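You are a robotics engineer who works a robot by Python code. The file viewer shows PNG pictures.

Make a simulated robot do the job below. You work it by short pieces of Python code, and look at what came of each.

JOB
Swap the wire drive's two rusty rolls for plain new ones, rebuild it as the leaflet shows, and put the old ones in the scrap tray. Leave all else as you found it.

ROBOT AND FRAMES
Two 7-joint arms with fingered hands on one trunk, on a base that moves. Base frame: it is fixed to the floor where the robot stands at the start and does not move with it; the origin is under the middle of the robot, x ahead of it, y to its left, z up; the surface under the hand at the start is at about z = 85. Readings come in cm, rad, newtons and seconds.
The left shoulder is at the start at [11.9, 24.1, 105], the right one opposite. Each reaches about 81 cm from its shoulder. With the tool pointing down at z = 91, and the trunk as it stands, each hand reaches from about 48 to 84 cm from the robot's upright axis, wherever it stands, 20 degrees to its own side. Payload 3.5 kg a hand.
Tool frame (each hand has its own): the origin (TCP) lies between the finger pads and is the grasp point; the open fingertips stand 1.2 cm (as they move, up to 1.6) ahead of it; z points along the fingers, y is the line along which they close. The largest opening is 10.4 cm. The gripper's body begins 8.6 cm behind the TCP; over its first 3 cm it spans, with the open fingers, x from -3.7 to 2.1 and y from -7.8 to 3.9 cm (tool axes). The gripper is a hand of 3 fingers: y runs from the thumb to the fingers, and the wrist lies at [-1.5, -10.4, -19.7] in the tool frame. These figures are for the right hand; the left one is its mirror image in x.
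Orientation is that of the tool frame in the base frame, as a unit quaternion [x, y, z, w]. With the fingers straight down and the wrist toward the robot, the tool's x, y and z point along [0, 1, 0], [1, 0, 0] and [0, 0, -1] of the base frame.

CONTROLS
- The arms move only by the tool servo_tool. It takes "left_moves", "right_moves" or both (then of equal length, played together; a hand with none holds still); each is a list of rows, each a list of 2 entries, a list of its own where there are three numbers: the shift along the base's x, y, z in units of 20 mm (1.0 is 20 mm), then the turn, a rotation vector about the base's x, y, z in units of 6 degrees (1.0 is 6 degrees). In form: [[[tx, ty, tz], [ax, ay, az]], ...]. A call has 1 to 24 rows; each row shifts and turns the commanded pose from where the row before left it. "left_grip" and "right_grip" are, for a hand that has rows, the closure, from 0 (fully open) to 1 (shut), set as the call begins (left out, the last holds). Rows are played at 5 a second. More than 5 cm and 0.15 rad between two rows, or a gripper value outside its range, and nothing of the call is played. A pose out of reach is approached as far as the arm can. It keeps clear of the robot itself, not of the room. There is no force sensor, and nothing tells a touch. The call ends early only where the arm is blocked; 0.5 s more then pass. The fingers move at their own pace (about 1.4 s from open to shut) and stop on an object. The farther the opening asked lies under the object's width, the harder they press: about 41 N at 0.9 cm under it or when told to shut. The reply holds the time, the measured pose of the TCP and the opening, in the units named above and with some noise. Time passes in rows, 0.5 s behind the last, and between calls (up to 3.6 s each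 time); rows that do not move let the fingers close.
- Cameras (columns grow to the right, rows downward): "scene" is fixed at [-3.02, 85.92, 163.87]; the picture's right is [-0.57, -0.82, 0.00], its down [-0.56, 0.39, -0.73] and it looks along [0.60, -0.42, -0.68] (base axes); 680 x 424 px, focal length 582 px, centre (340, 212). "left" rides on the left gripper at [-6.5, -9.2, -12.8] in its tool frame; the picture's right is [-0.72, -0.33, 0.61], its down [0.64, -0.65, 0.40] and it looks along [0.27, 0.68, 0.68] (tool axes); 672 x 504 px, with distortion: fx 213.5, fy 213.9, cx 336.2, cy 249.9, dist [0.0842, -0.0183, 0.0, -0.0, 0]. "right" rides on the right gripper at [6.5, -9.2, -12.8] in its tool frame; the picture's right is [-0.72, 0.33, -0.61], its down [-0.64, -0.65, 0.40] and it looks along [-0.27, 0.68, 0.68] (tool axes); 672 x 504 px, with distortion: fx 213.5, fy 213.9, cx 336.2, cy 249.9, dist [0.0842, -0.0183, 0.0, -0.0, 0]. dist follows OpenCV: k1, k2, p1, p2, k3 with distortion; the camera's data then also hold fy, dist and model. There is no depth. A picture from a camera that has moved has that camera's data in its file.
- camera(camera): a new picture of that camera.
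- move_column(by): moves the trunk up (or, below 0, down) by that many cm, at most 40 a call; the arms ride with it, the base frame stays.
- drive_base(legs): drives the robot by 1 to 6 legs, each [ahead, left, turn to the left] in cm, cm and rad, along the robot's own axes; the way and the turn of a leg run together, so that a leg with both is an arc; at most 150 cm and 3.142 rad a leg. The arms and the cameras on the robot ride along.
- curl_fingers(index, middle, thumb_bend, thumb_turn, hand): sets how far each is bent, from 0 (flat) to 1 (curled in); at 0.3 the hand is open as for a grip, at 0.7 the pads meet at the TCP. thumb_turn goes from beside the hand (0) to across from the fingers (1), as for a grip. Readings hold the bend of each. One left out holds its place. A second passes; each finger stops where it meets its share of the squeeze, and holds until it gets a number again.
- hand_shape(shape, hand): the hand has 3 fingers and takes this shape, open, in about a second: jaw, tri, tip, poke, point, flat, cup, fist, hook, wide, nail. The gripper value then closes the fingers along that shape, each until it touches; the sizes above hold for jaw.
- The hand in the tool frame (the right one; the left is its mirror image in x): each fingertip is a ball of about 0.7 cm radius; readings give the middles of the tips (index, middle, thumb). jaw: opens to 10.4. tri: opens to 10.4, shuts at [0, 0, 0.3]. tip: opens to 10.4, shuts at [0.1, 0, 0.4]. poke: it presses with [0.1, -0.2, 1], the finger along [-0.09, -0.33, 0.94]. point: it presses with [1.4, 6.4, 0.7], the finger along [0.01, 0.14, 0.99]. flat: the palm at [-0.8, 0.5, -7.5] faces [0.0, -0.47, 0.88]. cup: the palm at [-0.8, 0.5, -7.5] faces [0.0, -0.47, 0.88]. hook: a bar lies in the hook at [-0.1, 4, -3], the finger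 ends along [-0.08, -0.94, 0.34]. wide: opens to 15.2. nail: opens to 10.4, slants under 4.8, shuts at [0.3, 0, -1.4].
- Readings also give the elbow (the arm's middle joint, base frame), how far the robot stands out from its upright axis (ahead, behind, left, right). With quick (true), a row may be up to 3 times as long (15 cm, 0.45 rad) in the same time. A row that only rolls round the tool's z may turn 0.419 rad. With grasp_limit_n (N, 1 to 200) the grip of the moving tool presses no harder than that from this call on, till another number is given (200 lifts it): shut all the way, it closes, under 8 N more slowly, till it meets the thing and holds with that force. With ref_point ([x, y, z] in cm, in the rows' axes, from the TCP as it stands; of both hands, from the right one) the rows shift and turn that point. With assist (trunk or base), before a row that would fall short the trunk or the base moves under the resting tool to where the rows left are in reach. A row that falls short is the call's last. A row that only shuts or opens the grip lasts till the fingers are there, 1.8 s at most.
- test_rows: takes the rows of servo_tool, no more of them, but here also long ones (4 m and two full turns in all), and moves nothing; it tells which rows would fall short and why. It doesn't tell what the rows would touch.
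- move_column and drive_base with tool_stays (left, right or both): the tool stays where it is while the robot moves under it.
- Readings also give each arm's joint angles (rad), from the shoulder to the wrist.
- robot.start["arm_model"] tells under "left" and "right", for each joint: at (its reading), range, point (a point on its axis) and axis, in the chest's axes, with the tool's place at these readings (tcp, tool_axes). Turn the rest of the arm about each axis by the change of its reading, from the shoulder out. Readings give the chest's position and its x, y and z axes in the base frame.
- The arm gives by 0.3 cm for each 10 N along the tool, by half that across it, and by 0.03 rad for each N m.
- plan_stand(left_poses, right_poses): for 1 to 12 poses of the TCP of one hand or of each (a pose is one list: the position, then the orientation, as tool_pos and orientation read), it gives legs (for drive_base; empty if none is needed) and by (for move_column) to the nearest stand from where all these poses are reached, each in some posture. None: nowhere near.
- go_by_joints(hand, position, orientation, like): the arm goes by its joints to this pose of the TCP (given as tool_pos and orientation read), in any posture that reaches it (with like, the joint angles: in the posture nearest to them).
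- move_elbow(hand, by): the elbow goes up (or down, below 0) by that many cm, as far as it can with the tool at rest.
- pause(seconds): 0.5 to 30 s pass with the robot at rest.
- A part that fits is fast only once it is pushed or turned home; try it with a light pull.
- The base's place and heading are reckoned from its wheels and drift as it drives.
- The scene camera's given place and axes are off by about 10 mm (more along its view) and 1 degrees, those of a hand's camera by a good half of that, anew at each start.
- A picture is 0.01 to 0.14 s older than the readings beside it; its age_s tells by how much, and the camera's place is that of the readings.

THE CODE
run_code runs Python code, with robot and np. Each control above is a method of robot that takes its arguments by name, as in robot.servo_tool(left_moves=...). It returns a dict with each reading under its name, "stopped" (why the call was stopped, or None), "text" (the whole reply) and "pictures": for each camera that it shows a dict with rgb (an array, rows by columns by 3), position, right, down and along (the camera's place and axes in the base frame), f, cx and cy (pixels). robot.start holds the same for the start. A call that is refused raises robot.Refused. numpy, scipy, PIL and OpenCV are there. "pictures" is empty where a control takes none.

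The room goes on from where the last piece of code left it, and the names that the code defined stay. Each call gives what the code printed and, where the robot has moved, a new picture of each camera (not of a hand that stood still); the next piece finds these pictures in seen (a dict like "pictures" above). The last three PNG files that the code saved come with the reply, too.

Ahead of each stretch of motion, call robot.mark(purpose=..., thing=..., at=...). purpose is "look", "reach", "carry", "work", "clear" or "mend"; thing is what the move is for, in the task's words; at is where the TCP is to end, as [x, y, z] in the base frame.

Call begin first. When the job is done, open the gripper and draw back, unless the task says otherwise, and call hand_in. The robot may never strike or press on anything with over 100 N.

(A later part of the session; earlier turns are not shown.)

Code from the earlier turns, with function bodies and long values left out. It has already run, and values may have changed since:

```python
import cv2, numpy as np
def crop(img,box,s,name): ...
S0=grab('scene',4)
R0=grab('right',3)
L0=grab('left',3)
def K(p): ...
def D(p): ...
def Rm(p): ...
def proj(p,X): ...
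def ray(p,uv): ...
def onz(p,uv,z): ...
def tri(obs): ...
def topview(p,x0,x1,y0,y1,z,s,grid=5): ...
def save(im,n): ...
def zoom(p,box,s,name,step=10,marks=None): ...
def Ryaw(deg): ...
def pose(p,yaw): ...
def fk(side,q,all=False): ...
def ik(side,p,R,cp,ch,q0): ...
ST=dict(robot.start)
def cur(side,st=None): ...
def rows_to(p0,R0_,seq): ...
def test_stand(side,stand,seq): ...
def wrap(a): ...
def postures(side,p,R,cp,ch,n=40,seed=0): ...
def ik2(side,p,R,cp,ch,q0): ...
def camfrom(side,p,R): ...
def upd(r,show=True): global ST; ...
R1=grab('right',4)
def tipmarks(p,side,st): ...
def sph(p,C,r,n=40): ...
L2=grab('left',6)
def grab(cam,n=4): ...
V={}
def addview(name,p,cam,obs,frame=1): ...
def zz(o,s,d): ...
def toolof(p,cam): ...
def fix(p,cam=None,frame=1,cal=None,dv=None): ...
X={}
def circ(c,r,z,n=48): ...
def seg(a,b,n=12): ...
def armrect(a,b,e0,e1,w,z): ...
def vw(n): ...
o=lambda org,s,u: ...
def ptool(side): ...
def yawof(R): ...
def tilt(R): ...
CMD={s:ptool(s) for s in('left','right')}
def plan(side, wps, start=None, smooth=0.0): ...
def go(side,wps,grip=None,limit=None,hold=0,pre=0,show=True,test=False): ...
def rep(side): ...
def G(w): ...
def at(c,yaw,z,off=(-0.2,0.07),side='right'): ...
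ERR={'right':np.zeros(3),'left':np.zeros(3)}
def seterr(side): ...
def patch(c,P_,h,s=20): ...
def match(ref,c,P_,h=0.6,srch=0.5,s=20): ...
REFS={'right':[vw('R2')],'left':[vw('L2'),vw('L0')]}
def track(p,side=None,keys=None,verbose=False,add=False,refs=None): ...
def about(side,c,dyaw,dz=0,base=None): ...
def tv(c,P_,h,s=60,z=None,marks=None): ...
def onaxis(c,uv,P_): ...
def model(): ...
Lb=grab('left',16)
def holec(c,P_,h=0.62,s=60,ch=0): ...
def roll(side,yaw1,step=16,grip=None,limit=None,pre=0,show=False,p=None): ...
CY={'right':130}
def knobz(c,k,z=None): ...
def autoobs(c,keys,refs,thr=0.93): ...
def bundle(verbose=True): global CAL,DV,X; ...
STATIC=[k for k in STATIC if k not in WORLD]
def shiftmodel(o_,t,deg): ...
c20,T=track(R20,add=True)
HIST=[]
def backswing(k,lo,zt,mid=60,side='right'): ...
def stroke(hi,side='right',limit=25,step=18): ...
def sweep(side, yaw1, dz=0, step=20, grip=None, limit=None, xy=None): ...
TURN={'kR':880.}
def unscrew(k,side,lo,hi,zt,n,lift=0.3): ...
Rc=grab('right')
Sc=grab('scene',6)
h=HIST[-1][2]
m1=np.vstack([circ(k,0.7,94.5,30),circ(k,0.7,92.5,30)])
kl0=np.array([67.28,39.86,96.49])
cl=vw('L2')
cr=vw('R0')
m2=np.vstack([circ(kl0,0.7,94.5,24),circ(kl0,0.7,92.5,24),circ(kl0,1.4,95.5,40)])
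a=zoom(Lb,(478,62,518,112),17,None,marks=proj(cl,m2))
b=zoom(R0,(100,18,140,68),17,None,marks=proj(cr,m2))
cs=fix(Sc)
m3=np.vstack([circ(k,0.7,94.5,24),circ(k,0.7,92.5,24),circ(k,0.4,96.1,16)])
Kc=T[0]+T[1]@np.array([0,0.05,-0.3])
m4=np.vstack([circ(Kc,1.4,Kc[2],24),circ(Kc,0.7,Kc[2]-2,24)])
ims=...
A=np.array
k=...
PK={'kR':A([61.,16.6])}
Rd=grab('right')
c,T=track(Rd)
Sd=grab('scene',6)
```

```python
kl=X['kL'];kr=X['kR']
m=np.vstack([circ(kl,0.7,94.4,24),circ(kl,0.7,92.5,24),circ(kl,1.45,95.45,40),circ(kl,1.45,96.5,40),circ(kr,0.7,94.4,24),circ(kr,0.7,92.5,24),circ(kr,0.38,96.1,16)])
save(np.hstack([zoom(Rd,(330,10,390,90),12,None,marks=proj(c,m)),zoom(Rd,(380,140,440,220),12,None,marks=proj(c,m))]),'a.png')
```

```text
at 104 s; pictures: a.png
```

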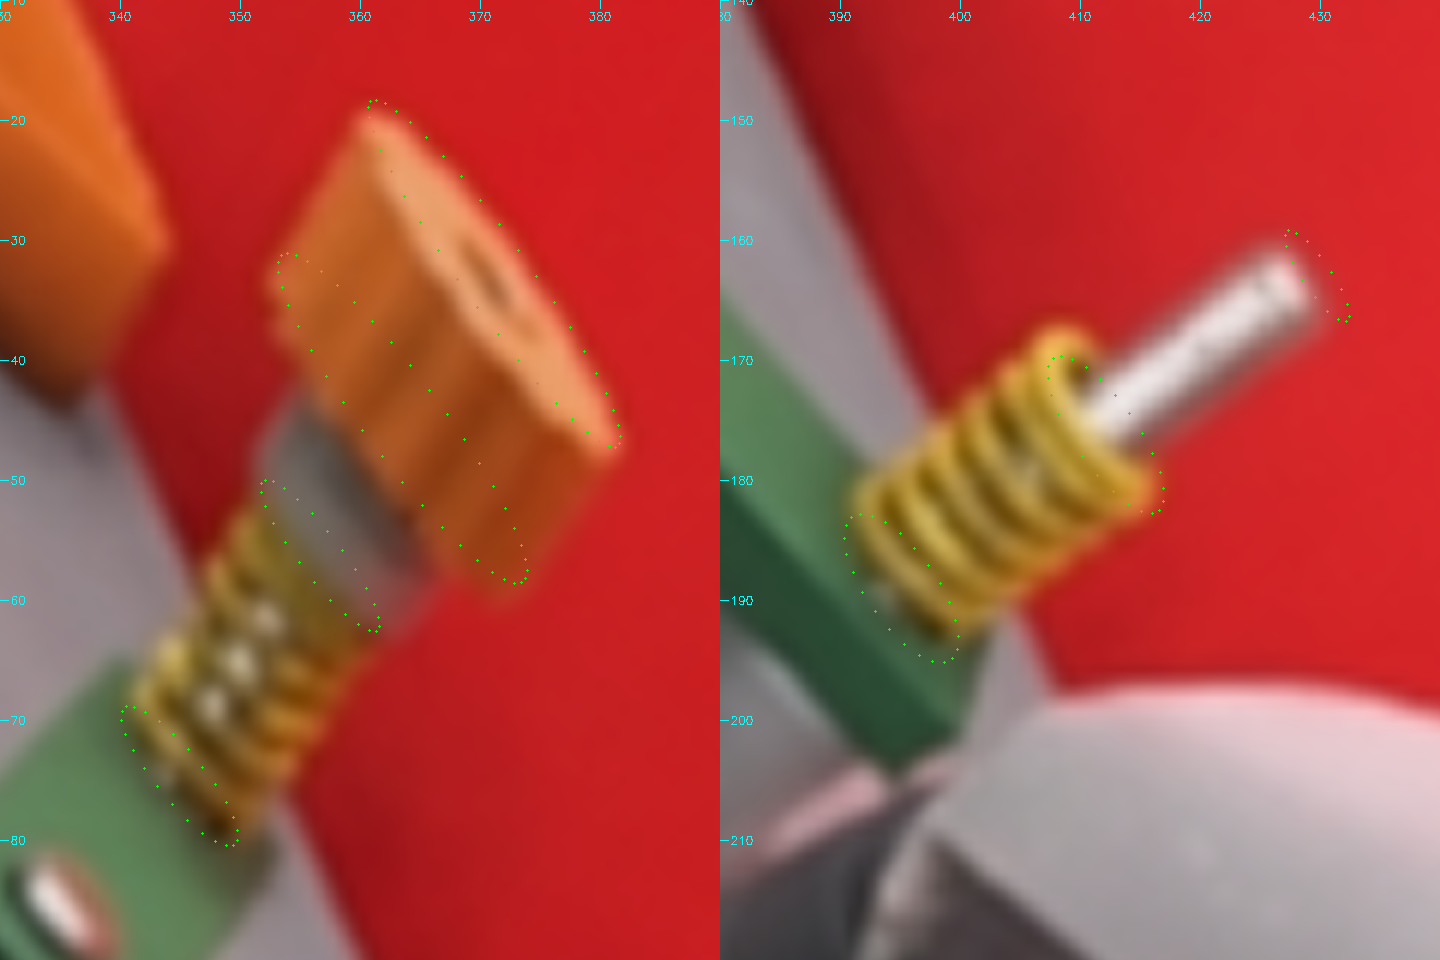

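```python
go('right',[(A([61,16.6,86.75]),45,0.45)],show=True)
robot.mark(purpose='clear',thing='right orange knob',at=[61,16.6,92])
go('right',[],grip=G(4.0),hold=1,show=False)
Re=grab('right');ce,T=track(Re)
robot.mark(purpose='reach',thing='left orange knob',at=[float(X['kL'][0]),float(X['kL'][1]),96.2])
pl=A([X['kL'][0],X['kL'][1],99.0])
go('right',[(A([61,16.6,90]),45,1.6),(A([61.5,19,97]),38,3.5),(A([63.5,27,100.5]),18,4),(A([66.5,36.5,100.3]),-8,3.5),(pl,-18,1.8)]);CY['right']=-18
Rf=grab('right');cf,T=track(Rf,verbose=True);Sf=grab('scene',6)
for hi in(105,110,115,120):
    print(hi,robot.test_rows(right_moves=rows_to(*CMD['right'],[(pl-[0,0,2.7],Ryaw(a)) for a in np.linspace(-18,hi,8)]))['text'].split('\n')[0])
save(np.hstack([zoom(Re,(280,250,380,350),6,None),zoom(Sf,(405,155,465,215),10,None)]),'a.png')
M_=model();zoom(Rf,(220,220,400,400),6,'b.png',marks=proj(cf,M_));
```

```text
right t 104.5 cmd [61.   16.6  86.75] 45.0 | pic [61.01 16.77 86.86] 45.00 [-0.03 -0.07] | read [61.09 16.89 86.74] 45.08 [-0.06  0.15] w 2.16
   tips [[0.85, 1.59, 0.34], [-0.95, 1.78, 0.43], [-0.06, -1.59, 0.21]] q [2.016, 0.899, -1.689, 2.255, 1.262, -0.981, 0.686] chest [23.29, 28.01, 105.45]
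  track n=8 med 0.55 px | true tool [61.02 16.88 86.86] yaw 45.01 [-0.14  0.  ] dv [0.02 0.12 0.02]
right t 109.7 cmd [67.44 39.63 99.  ] -18.0 | pic [67.37 39.75 99.08] -18.07 [-0.03 -0.05] | read [67.46 39.72 99.07] -18.14 [-0.07  0.09] w 3.89
   tips [[0.9, 2.71, 0.4], [-0.92, 2.72, 0.38], [-0.01, -2.83, 0.28]] q [2.311, -0.265, -1.623, 1.18, 1.403, -1.684, 1.702] chest [23.33, 28.01, 105.4]
  track n=8 med 0.83 px | true tool [67.44 39.68 99.08] yaw -18.01 [0.07 0.02] dv [ 0.07 -0.07  0.01]
{'FR': (0.97, [-0.2, -0.2]), 'bR': (0.86, [0.8, -1.7]), 'gLb': (0.89, [-0.2, -1.0]), 'gLf': (0.91, [0.8, 0.5]), 'gRf': (0.97, [0.3, 0.7]), 'wLof': (0.85, [-1.5, -0.6]), 'wRob': (0.86, [0.0, 0.2]), 'wRof': (0.94, [-0.2, 0.2])}
105 every row is in reach
110 every row is in reach
115 every row is in reach
120 every row is in reach
at 110 s; pictures: scene, right, a.png, b.png
```

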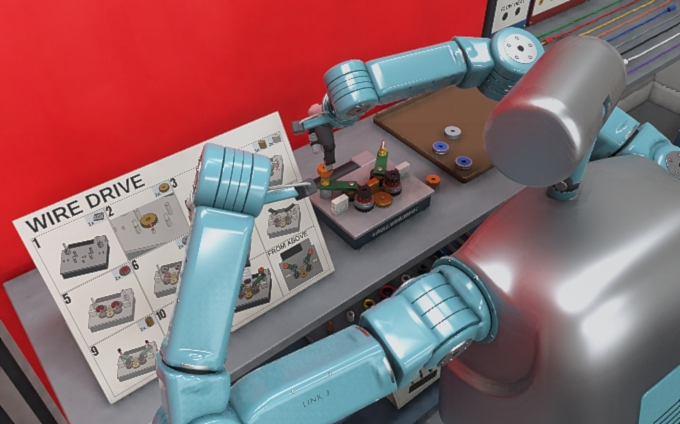

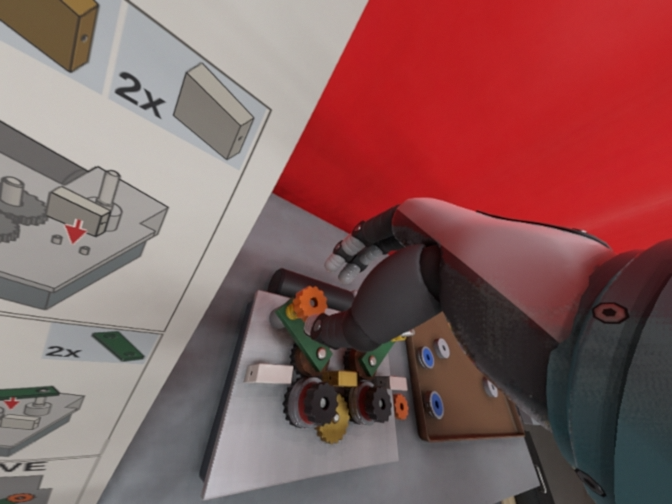

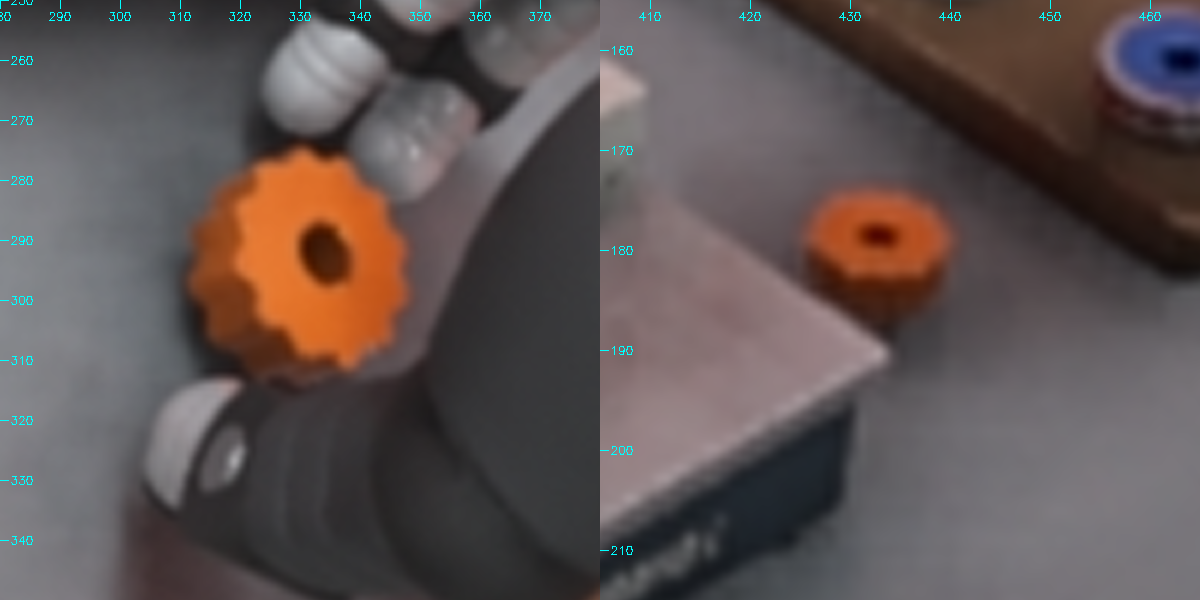

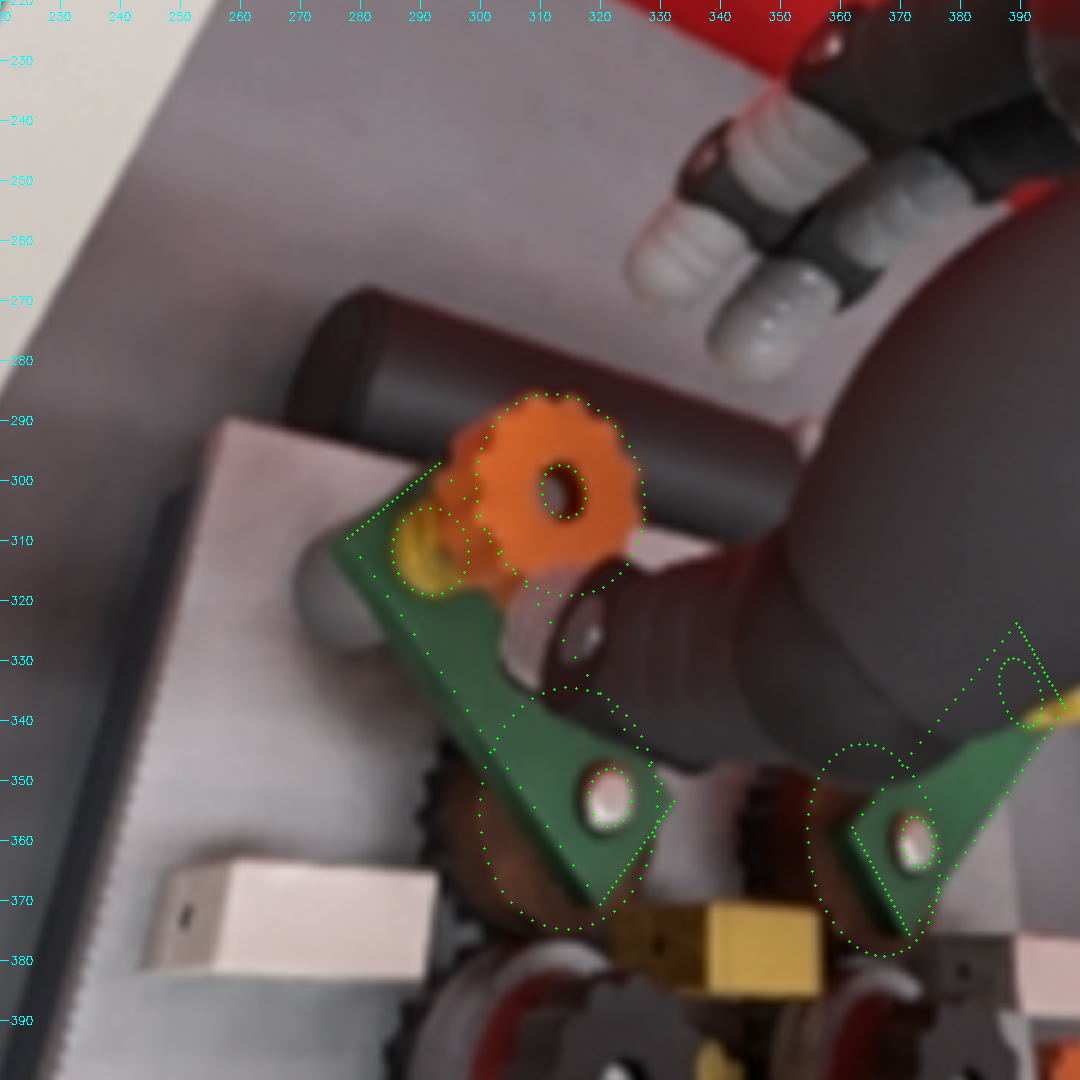

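```python
PK['kR']=onz(ce,(280+325/6,250+253/6),87.13);print(PK)
robot.mark(purpose='work',thing='left orange knob',at=[float(X['kL'][0]),float(X['kL'][1]),96.3])
go('right',[(A([X['kL'][0]+0.02,X['kL'][1]-0.05,96.2]),-18,1.0)],show=False)
sweep('right',115,step=16,grip=G(1.3),limit=24);rep('right')
TURN['kL']=133.
Rg=grab('right');cg,T=track(Rg);print(knobz(cg,'kL',96.55))
zoom(Rg,(230,200,390,350),7,'a.png',marks=proj(cg,np.vstack([M_]+[X[k] for k in STATIC])));
```

```text
{'kR': array([61.17, 16.93, 87.13])}
right t 114.1 cmd [67.46 39.58 96.2 ] 115.0 | pic [67.63 39.62 96.31] 115.00 [0.11 0.17] | read [67.64 39.51 96.38] 115.07 [0.15 0.39] w 1.87
   tips [[1.0, 1.66, 0.35], [-0.88, 1.68, 0.22], [-0.11, -1.67, 0.24]] q [2.007, -0.166, -1.372, 0.721, 2.115, -1.491, -1.077] chest [23.26, 27.96, 105.43]
  track n=5 med 0.35 px | true tool [67.62 39.48 96.29] yaw 114.94 [0.22 0.17] dv [-0.01 -0.14 -0.02]
(array([67.48, 39.62, 96.62]), np.float64(0.03610771149314427))
at 114 s; pictures: scene, right, a.png
```

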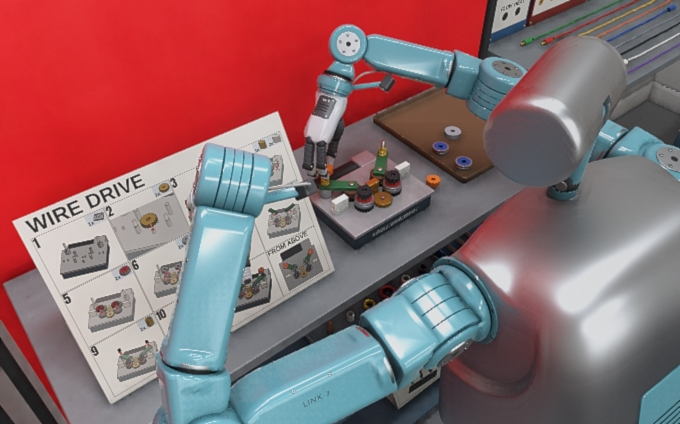

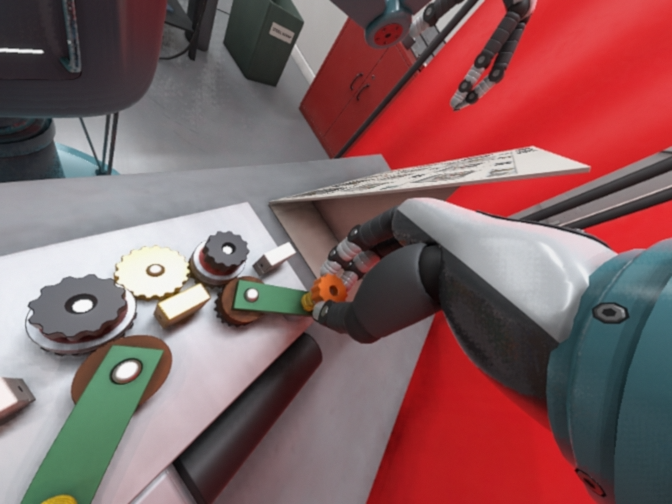

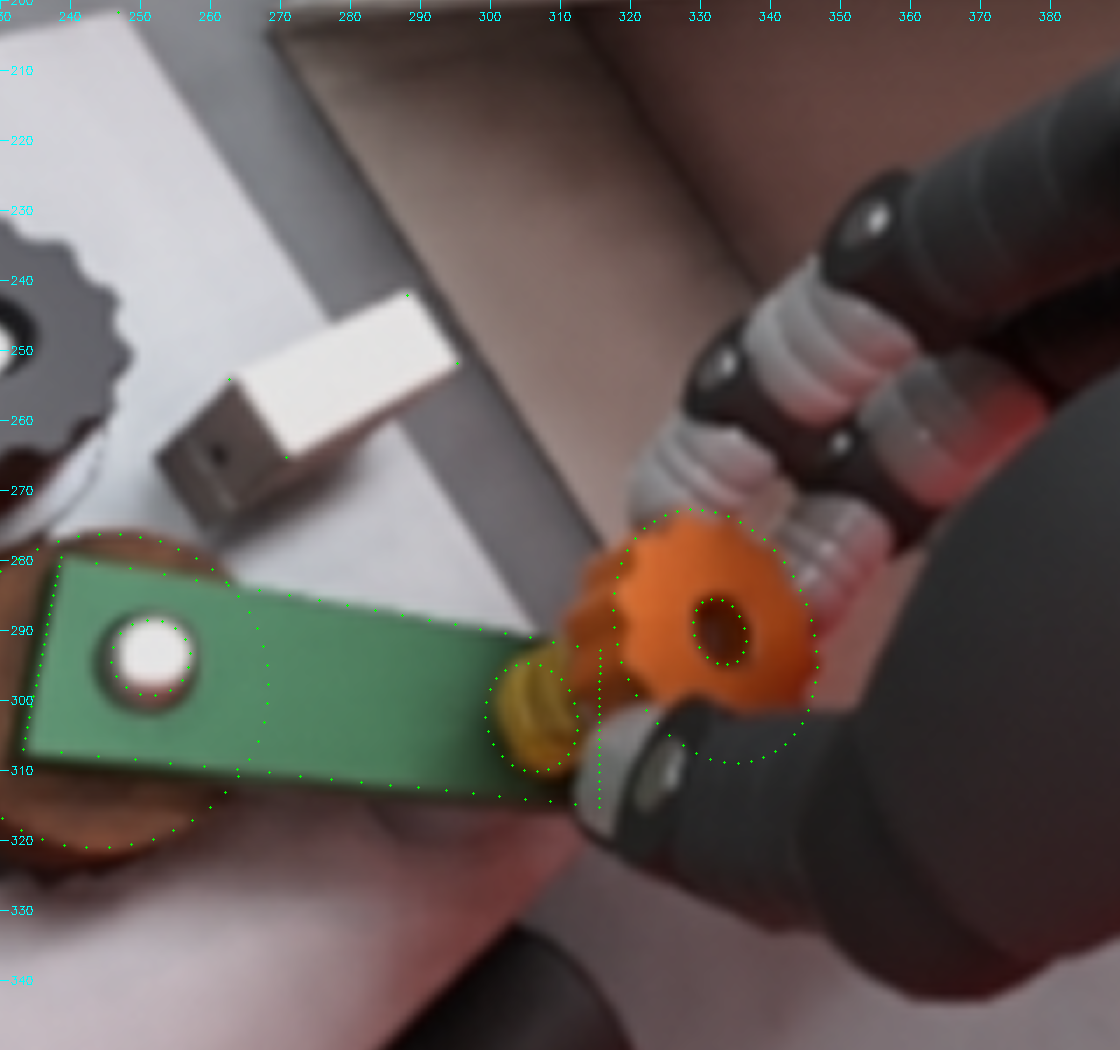

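```python
REFS['right']+= [cg,cf]
def unscrew(k,side,lo,hi,zt,n,lift=0.3,thr=0.2):
    for i in range(n):
        if CY[side]>lo+1: sweep(side,lo,dz=(zt-0.32)-CMD[side][0][2],step=21,grip=G(3.9))
        sweep(side,hi,dz=lift if TURN[k]+hi-lo>2.7*360 else 0,step=19,grip=G(1.5),limit=17)
        TURN[k]+=hi-lo;ze=zt+0.125*(hi-lo)/360
        c,T=track(grab(side,3));Q,d=knobz(c,k,ze)
        print('   turns %.2f knob top %.3f (thread: %.3f) off %.2f | tool z-cmd %.2f t %.0f'%(TURN[k]/360,Q[2],ze,d,T[0][2]-CMD[side][0][2],ST['t']),ST[side+'_fingertips'])
        HIST.append((k,Q[2],c));zt=ze
        if Q[2]>ze+thr or d>0.15 or ST['stopped']: print('free?');break
    return zt,c
zt,c=unscrew('kL','right',-18,115,96.56,4)
save(np.hstack([zoom(h[2],(290,260,360,330),5,None) for h in HIST[-4:]]),'c.png')
```

```text
track n=12 med 0.09 px | true tool [67.57 39.59 96.34] yaw 114.93 [-0.1   0.34] dv [ 0.07 -0.13 -0.03]
   turns 0.74 knob top 96.641 (thread: 96.606) off 0.01 | tool z-cmd 0.10 t 120 [[0.93, 1.61, 0.31], [-0.87, 1.7, 0.33], [0.05, -1.67, 0.11]]
  track n=12 med 0.10 px | true tool [67.52 39.64 96.41] yaw 114.95 [-0.24  0.5 ] dv [ 0.12 -0.06  0.07]
   turns 1.11 knob top 96.696 (thread: 96.652) off 0.05 | tool z-cmd 0.13 t 126 [[0.9, 1.44, 0.35], [-0.89, 1.61, 0.46], [0.1, -1.82, 0.22]]
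  track n=12 med 0.09 px | true tool [67.51 39.6  96.49] yaw 114.94 [-0.16  0.31] dv [-0.01 -0.15  0.03]
   turns 1.48 knob top 96.735 (thread: 96.699) off 0.06 | tool z-cmd 0.16 t 133 [[0.95, 1.53, 0.35], [-0.73, 1.58, 0.43], [0.07, -1.71, 0.27]]
  track n=12 med 0.09 px | true tool [67.54 39.6  96.45] yaw 114.85 [-0.32  0.18] dv [ 0.03 -0.14 -0.01]
   turns 1.85 knob top 96.789 (thread: 96.745) off 0.03 | tool z-cmd 0.07 t 140 [[0.86, 1.47, 0.25], [-0.9, 1.57, 0.42], [0.14, -1.8, 0.15]]
at 140 s; pictures: scene, c.png
```

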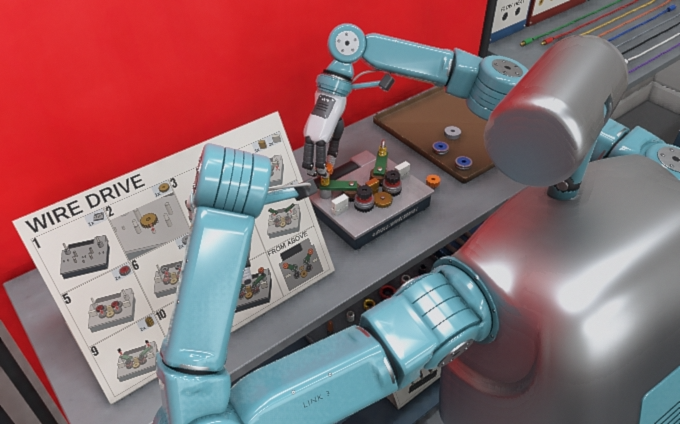

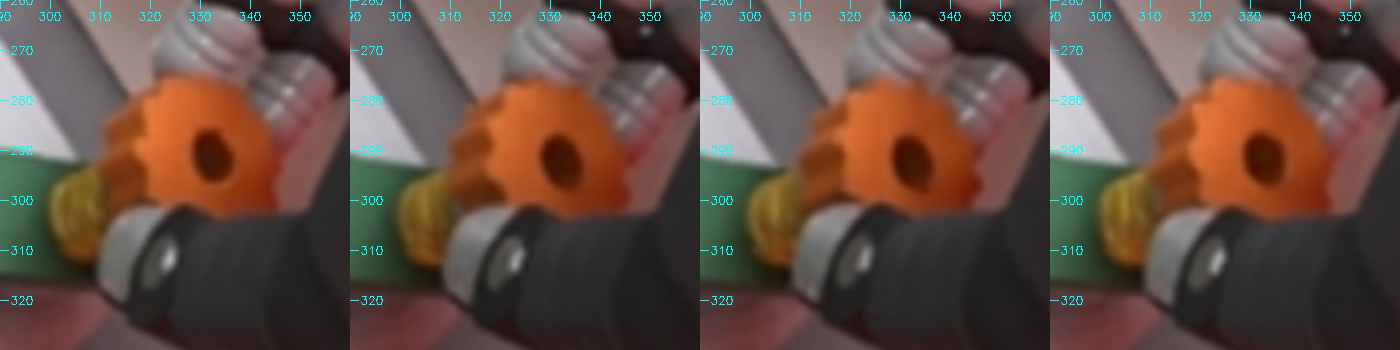

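```python
zt,c=unscrew('kL','right',-18,115,zt,6)
save(np.hstack([zoom(h[2],(290,260,360,330),5,None) for h in HIST[-4:]]),'c.png')
```

```text
track n=12 med 0.10 px | true tool [67.57 39.52 96.5 ] yaw 114.74 [-0.25  0.17] dv [ 0.02 -0.01  0.11]
   turns 2.22 knob top 96.823 (thread: 96.791) off 0.02 | tool z-cmd 0.08 t 146 [[0.92, 1.58, 0.43], [-0.93, 1.75, 0.34], [0.08, -1.63, 0.19]]
  track n=12 med 0.09 px | true tool [67.5  39.51 96.53] yaw 114.82 [-0.27  0.14] dv [-0.02  0.01  0.02]
   turns 2.59 knob top 96.877 (thread: 96.837) off 0.02 | tool z-cmd 0.06 t 152 [[0.82, 1.65, 0.3], [-0.92, 1.64, 0.26], [0.17, -1.69, 0.36]]
  track n=12 med 0.09 px | true tool [67.66 39.54 96.72] yaw 114.89 [-0.04  0.47] dv [ 0.14 -0.09 -0.08]
   turns 2.96 knob top 96.904 (thread: 96.883) off 0.02 | tool z-cmd -0.09 t 160 [[0.9, 1.74, 0.26], [-0.95, 1.6, 0.31], [0.03, -1.8, 0.31]]
  track n=12 med 0.09 px | true tool [67.54 39.47 96.92] yaw 114.80 [0.01 0.2 ] dv [ 0.13 -0.12 -0.01]
   turns 3.33 knob top 97.181 (thread: 96.929) off 0.08 | tool z-cmd 0.06 t 166 [[0.8, 1.78, 0.32], [-1.0, 1.81, 0.26], [-0.1, -1.64, 0.24]]
free?
at 166 s; pictures: scene, right, c.png
```

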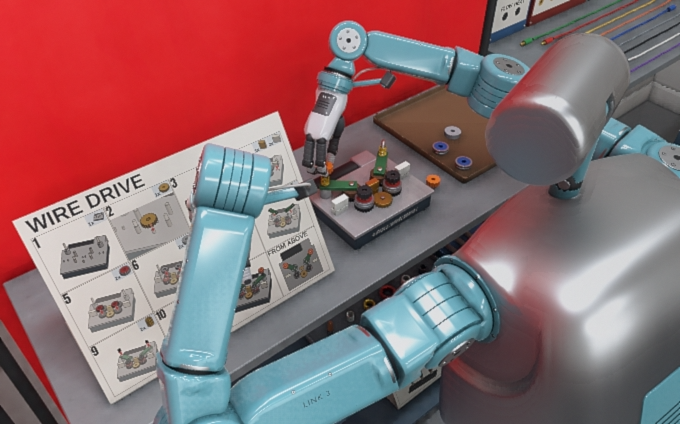

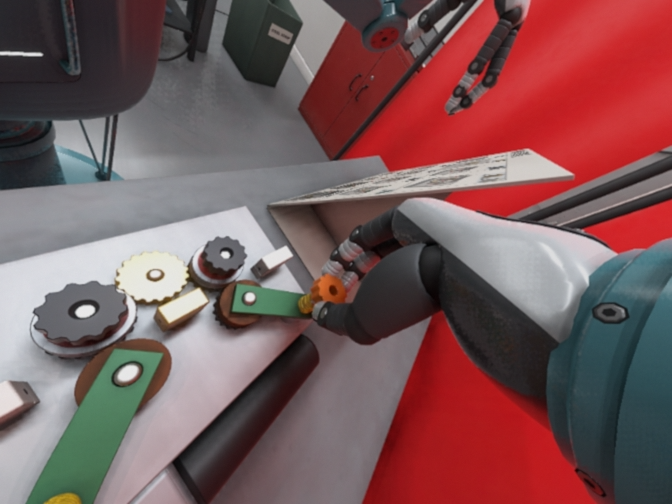

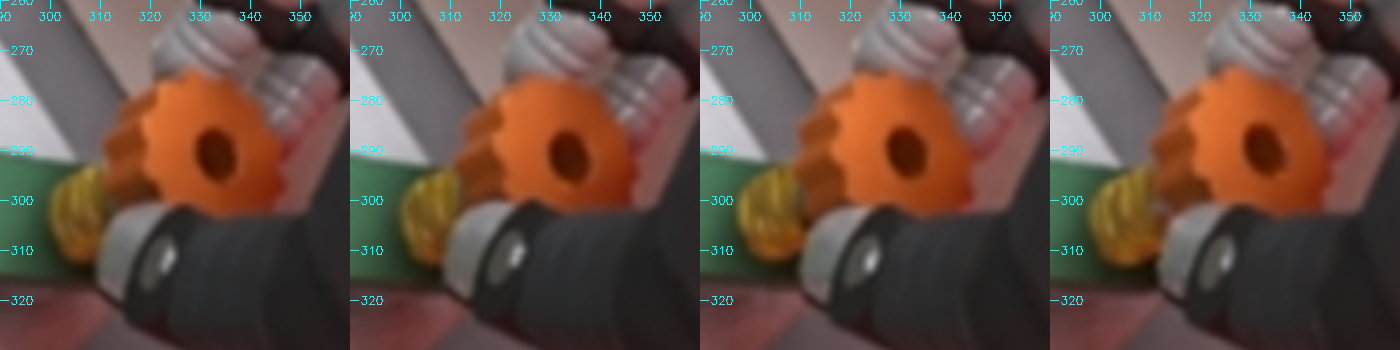

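```python
robot.mark(purpose='carry',thing='left orange knob',at=[67.2,16.8,86.8])
p=CMD['right'][0].copy()
go('right',[(p+[0,0,2.0],115,0.7),(A([66.5,36,100.3]),100,2),(A([65,22,99.5]),62,3.5),(A([66.5,17.5,94]),50,3.5),(A([67.2,16.8,88]),45,2.5),(A([67.2,16.8,86.8]),45,0.6)]);CY['right']=45
Rh=grab('right');ch,T=track(Rh);Sh=grab('scene')
save(np.hstack([zoom(Rh,(280,250,380,350),6,None),zoom(Sh,(390,140,450,200),10,None)]),'a.png')
```

```text
right t 170.0 cmd [67.2 16.8 86.8] 45.0 | pic [67.2  16.72 87.02] 44.98 [0.01 0.27] | read [67.2  16.92 86.98] 44.97 [-0.02  0.26] w 2.21
   tips [[0.8, 1.78, 0.32], [-0.77, 1.72, 0.3], [0.0, -1.55, 0.19]] q [2.201, 0.782, -1.918, 2.004, 1.442, -0.787, 0.52] chest [23.31, 28.02, 105.14]
  track n=6 med 0.39 px | true tool [67.1  16.76 87.04] yaw 44.94 [-0.01  0.2 ] dv [-0.1   0.04  0.02]
at 170 s; pictures: scene, right, a.png
```

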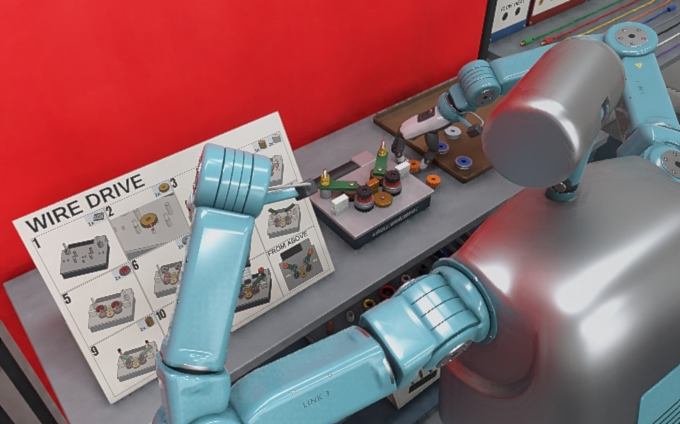

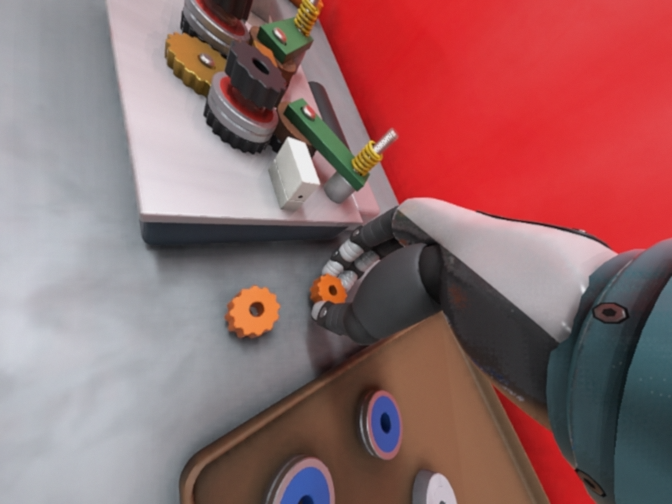

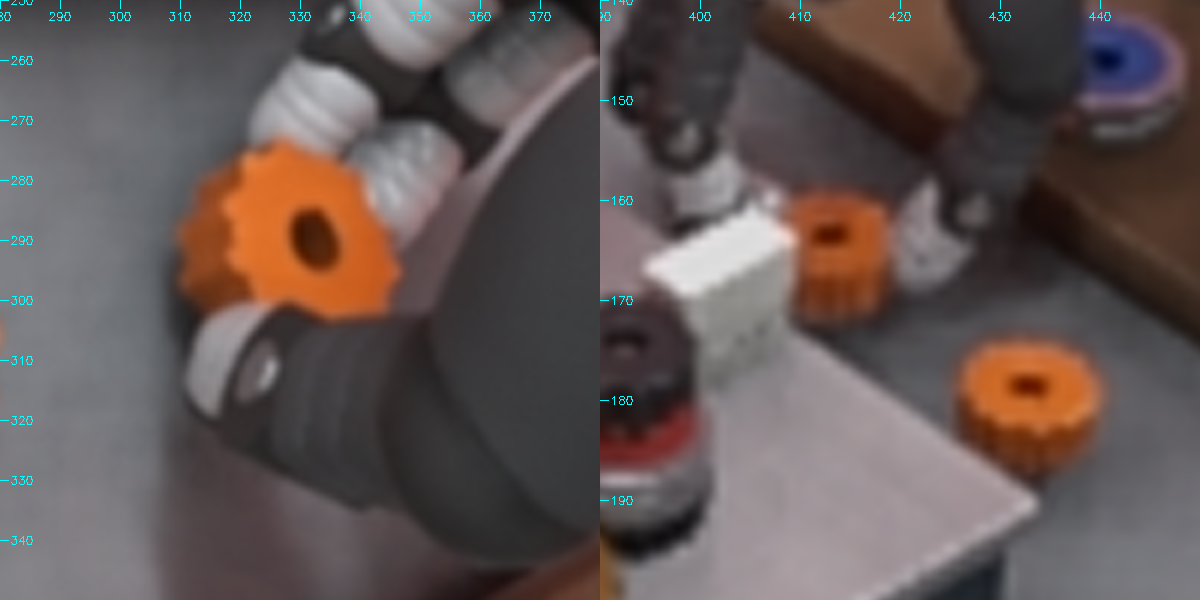

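```python
robot.mark(purpose='clear',thing='left orange knob',at=[67.2,16.8,91])
go('right',[],grip=G(3.9),hold=1,show=False)
Ri=grab('right');ci,T=track(Ri)
def darkspot(c,P_,h=0.62):
    Q,r_=holec(c,np.array(P_,float),h);Q,r_=holec(c,Q,h);Q,r_=holec(c,Q,h);return Q
PK['kL']=darkspot(ci,(67.2,16.9,87.13));print(PK['kL'],darkspot(ci,PK['kR']))
robot.mark(purpose='reach',thing='right spring',at=[float(X['kR'][0]),float(X['kR'][1]),94.2])
go('right',[(A([67.2,16.8,90]),45,1.6),(A([67.3,17.5,96]),45,3),(A([67.9,21.5,98.3]),45,2.5),(at(X['kR'],45,97.6,(0,0.15)),45,1.8)],show=True)
Rj=grab('right');cj,T=track(Rj);print('post in tool',T[1].T@(X['kR']-T[0]))
m=np.vstack([circ(X['kR'],0.75,94.45,24),circ(X['kR'],0.75,92.55,24),circ(X['kR'],0.38,95.85,16)])
zoom(Rj,(270,250,370,350),10,'a.png',marks=proj(cj,m));
```

```text
track n=6 med 0.42 px | true tool [67.09 16.77 87.08] yaw 44.93 [0.  0.2] dv [-0.1   0.04  0.02]
[67.15 17.07 87.13] [61.15 16.78 87.13]
right t 173.7 cmd [68.28 24.82 97.6 ] 45.0 | pic [68.1  24.91 97.82] 44.96 [-0.03  0.07] | read [68.36 25.11 97.7 ] 44.97 [-0.02  0.26] w 3.92
   tips [[0.86, 2.73, 0.41], [-0.81, 2.61, 0.29], [-0.04, -2.65, 0.28]] q [2.356, 0.513, -1.766, 1.78, 1.695, -0.958, 0.527] chest [23.52, 27.97, 104.96]
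  track n=17 med 0.09 px | true tool [68.2  24.95 97.77] yaw 44.95 [0.04 0.16] dv [ 0.09  0.04 -0.05]
post in tool [-0.16  0.11  1.28]
at 174 s; pictures: scene, right, a.png
```

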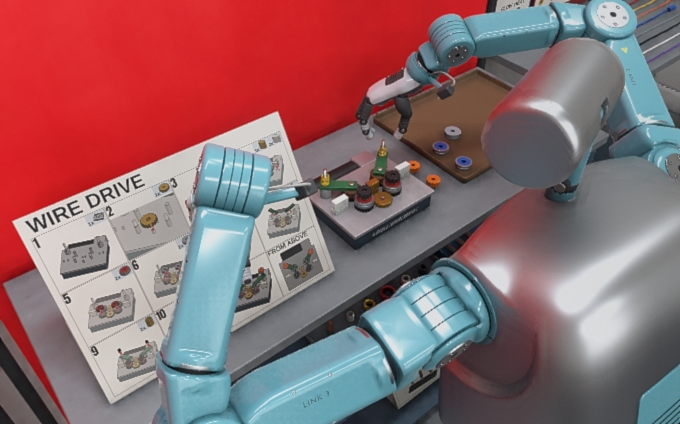

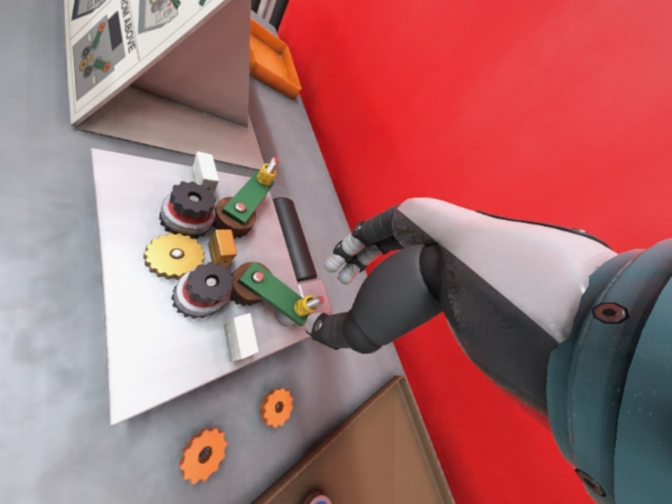

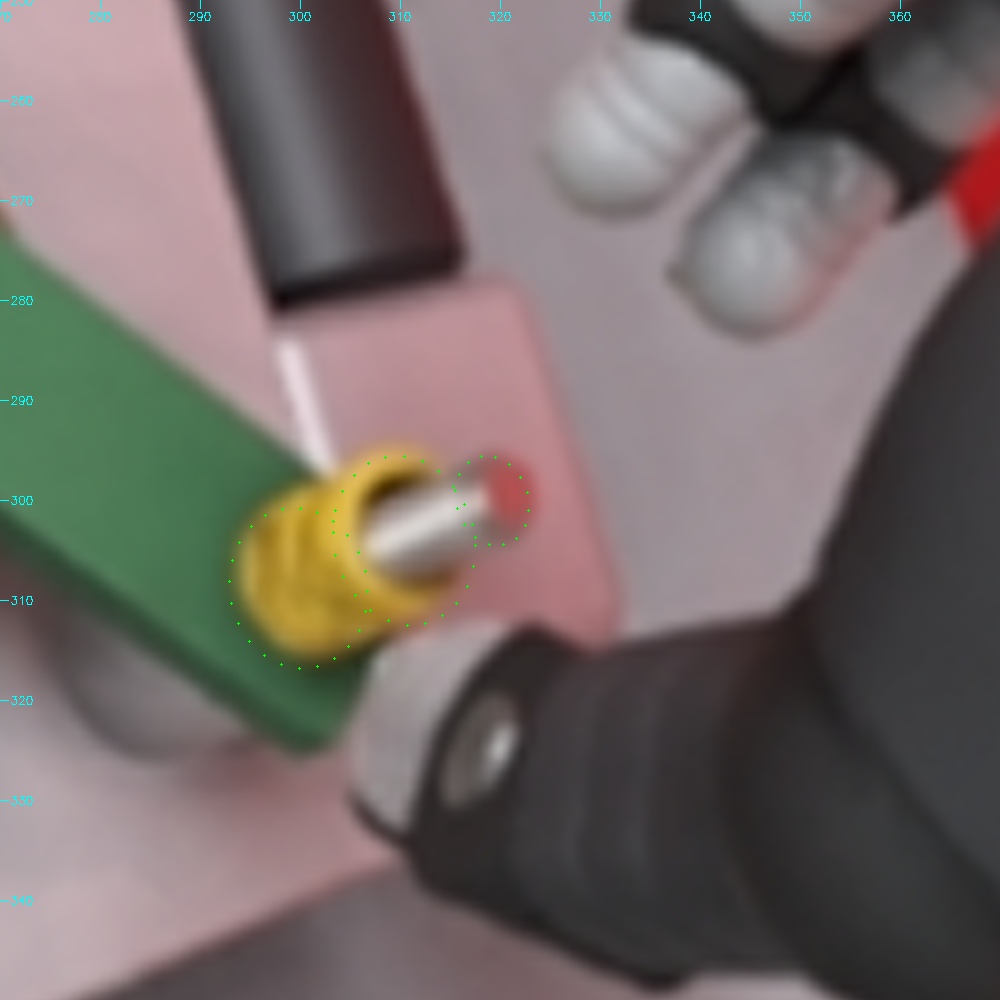

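```python
def corr(side,T): ERR[side]=T[0]-CMD[side][0];return ERR[side]
corr('right',T)
go('right',[(at(X['kR'],45,94.2,(0,0.15))-ERR['right'],45,1.2)],grip=G(2.8),show=False)
go('right',[],grip=1.0,limit=5,hold=1)
Rk=grab('right');ck,T=track(Rk);print('post in tool',T[1].T@(X['kR']-T[0]));Sk=grab('scene')
save(np.hstack([zoom(Rk,(290,255,360,325),10,None),zoom(Sk,(360,125,410,175),14,None)]),'a.png')
```

```text
right t 176.9 cmd [68.36 24.68 94.03] 45.0 | pic [68.46 24.77 94.3 ] 44.88 [0.07 0.29] | read [68.4  24.94 94.38] 44.97 [-0.02  0.26] w 0.93
   tips [[0.81, 1.19, 0.42], [-0.84, 0.89, 0.51], [0.05, -1.42, 0.31]] q [2.313, 0.524, -1.824, 1.826, 1.611, -0.887, 0.572] chest [23.38, 28.07, 105.09]
  track n=18 med 0.23 px | true tool [68.37 24.73 94.26] yaw 45.10 [-0.06  0.24] dv [-0.09 -0.05 -0.05]
post in tool [ 0.14  0.15 -2.23]
at 177 s; pictures: scene, right, a.png
```

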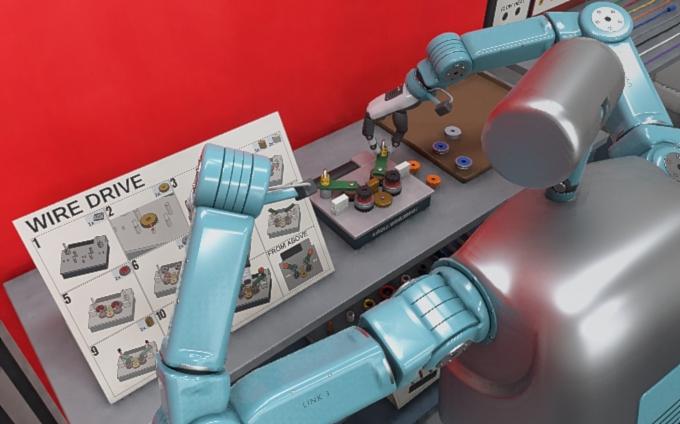

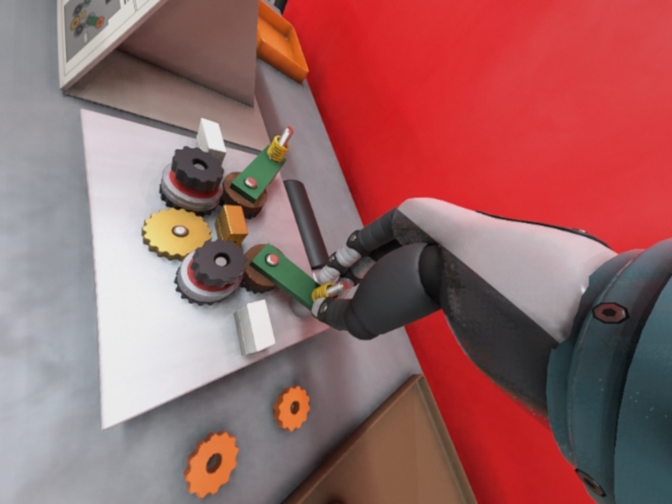

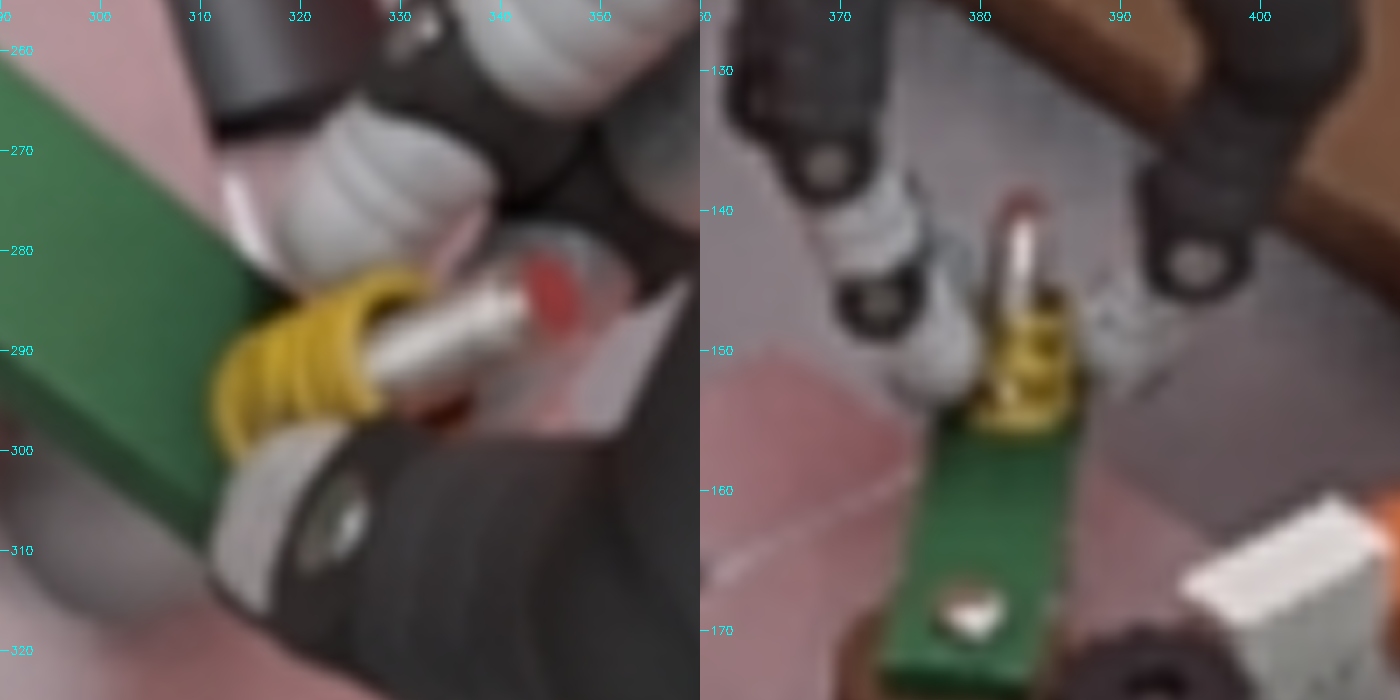

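```python
robot.mark(purpose='carry',thing='right spring',at=[72.8,16.5,86.7])
p=CMD['right'][0].copy()
go('right',[(p+[0,0,4.3],45,0.8)],show=True)
Rl=grab('right');cl_,T=track(Rl);Sl=grab('scene')
save(np.hstack([zoom(Rl,(290,255,360,325),10,None),zoom(Sl,(360,110,410,160),14,None)]),'a.png')
```

```text
right t 178.6 cmd [68.36 24.68 98.33] 45.0 | pic [68.29 24.55 98.6 ] 44.96 [-0.01  0.25] | read [68.26 24.66 98.5 ] 44.97 [-0.02  0.26] w 0.93
   tips [[0.81, 1.19, 0.42], [-0.96, 0.8, 0.36], [0.17, -1.41, 0.25]] q [2.358, 0.522, -1.754, 1.773, 1.71, -0.974, 0.51] chest [23.36, 28.05, 105.09]
  track n=18 med 0.09 px | true tool [68.24 24.58 98.45] yaw 44.96 [-0.02  0.27] dv [-0.05  0.03 -0.15]
at 179 s; pictures: scene, right, a.png
```

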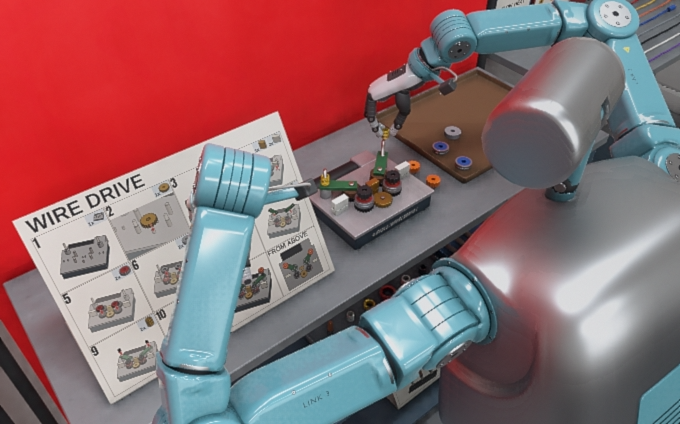

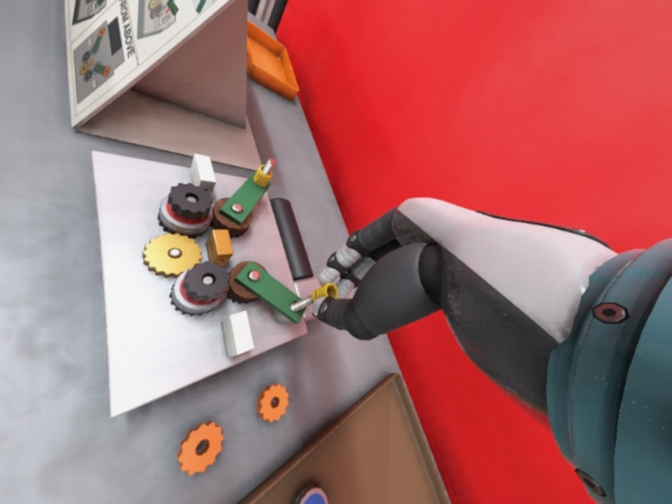

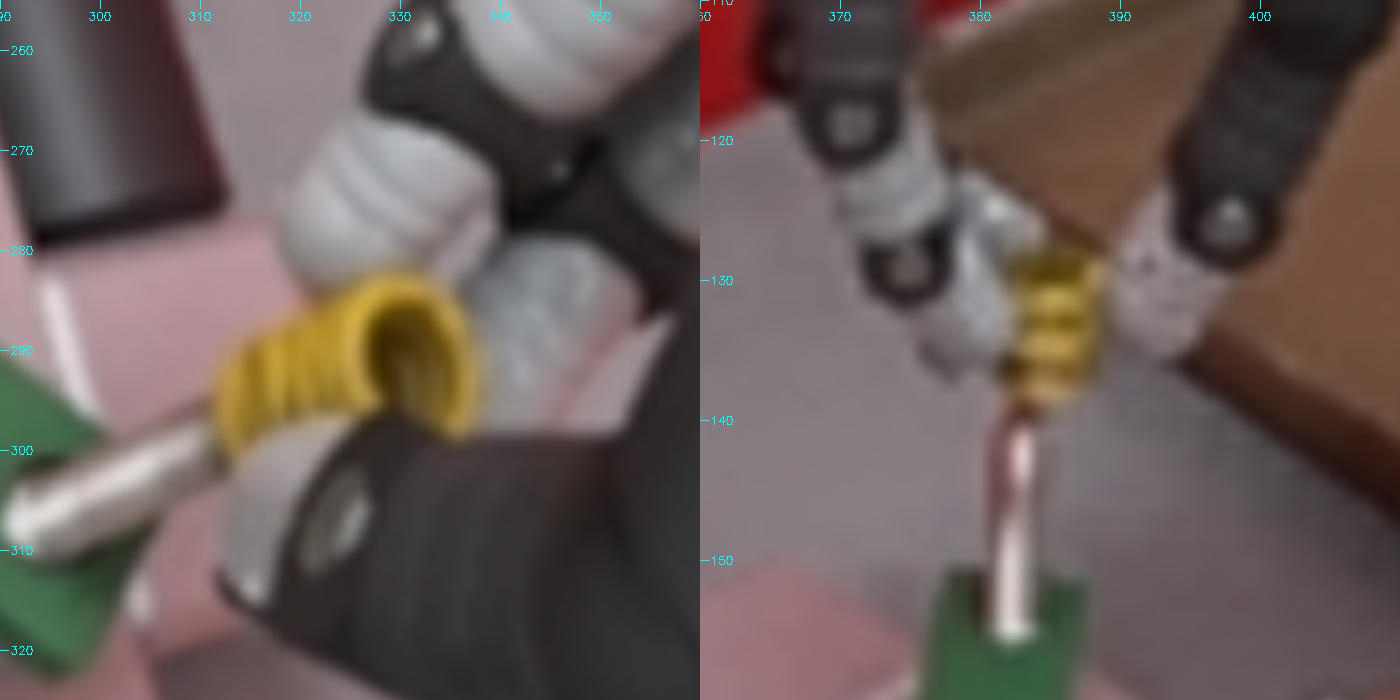

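```python
go('right',[(A([70.5,20,97.5]),45,2.6),(A([72.6,16.8,93]),45,3),(A([72.8,16.5,88]),45,2.5),(A([72.8,16.5,86.6]),45,0.5)],show=True)
robot.mark(purpose='clear',thing='right spring',at=[72.8,16.5,91])
go('right',[],grip=G(2.8),hold=1,show=False)
Rm_=grab('right');cm,T=track(Rm_);Sm=grab('scene')
save(np.hstack([zoom(Rm_,(290,255,360,325),10,None),zoom(Sm,(375,130,425,180),14,None)]),'a.png')
```

```text
right t 181.2 cmd [72.8 16.5 86.6] 45.0 | pic [72.54 16.55 86.79] 44.87 [0.02 0.17] | read [72.56 16.6  86.68] 44.97 [-0.02  0.26] w 0.99
   tips [[0.81, 1.19, 0.42], [-0.96, 0.8, 0.36], [0.06, -1.28, 0.18]] q [2.157, 0.696, -1.899, 1.759, 1.588, -0.768, 0.305] chest [23.47, 27.99, 104.81]
  track n=5 med 0.88 px | true tool [72.51 16.44 86.83] yaw 44.75 [-0.04  0.13] dv [-0.04 -0.11  0.06]
at 183 s; pictures: scene, right, a.png
```

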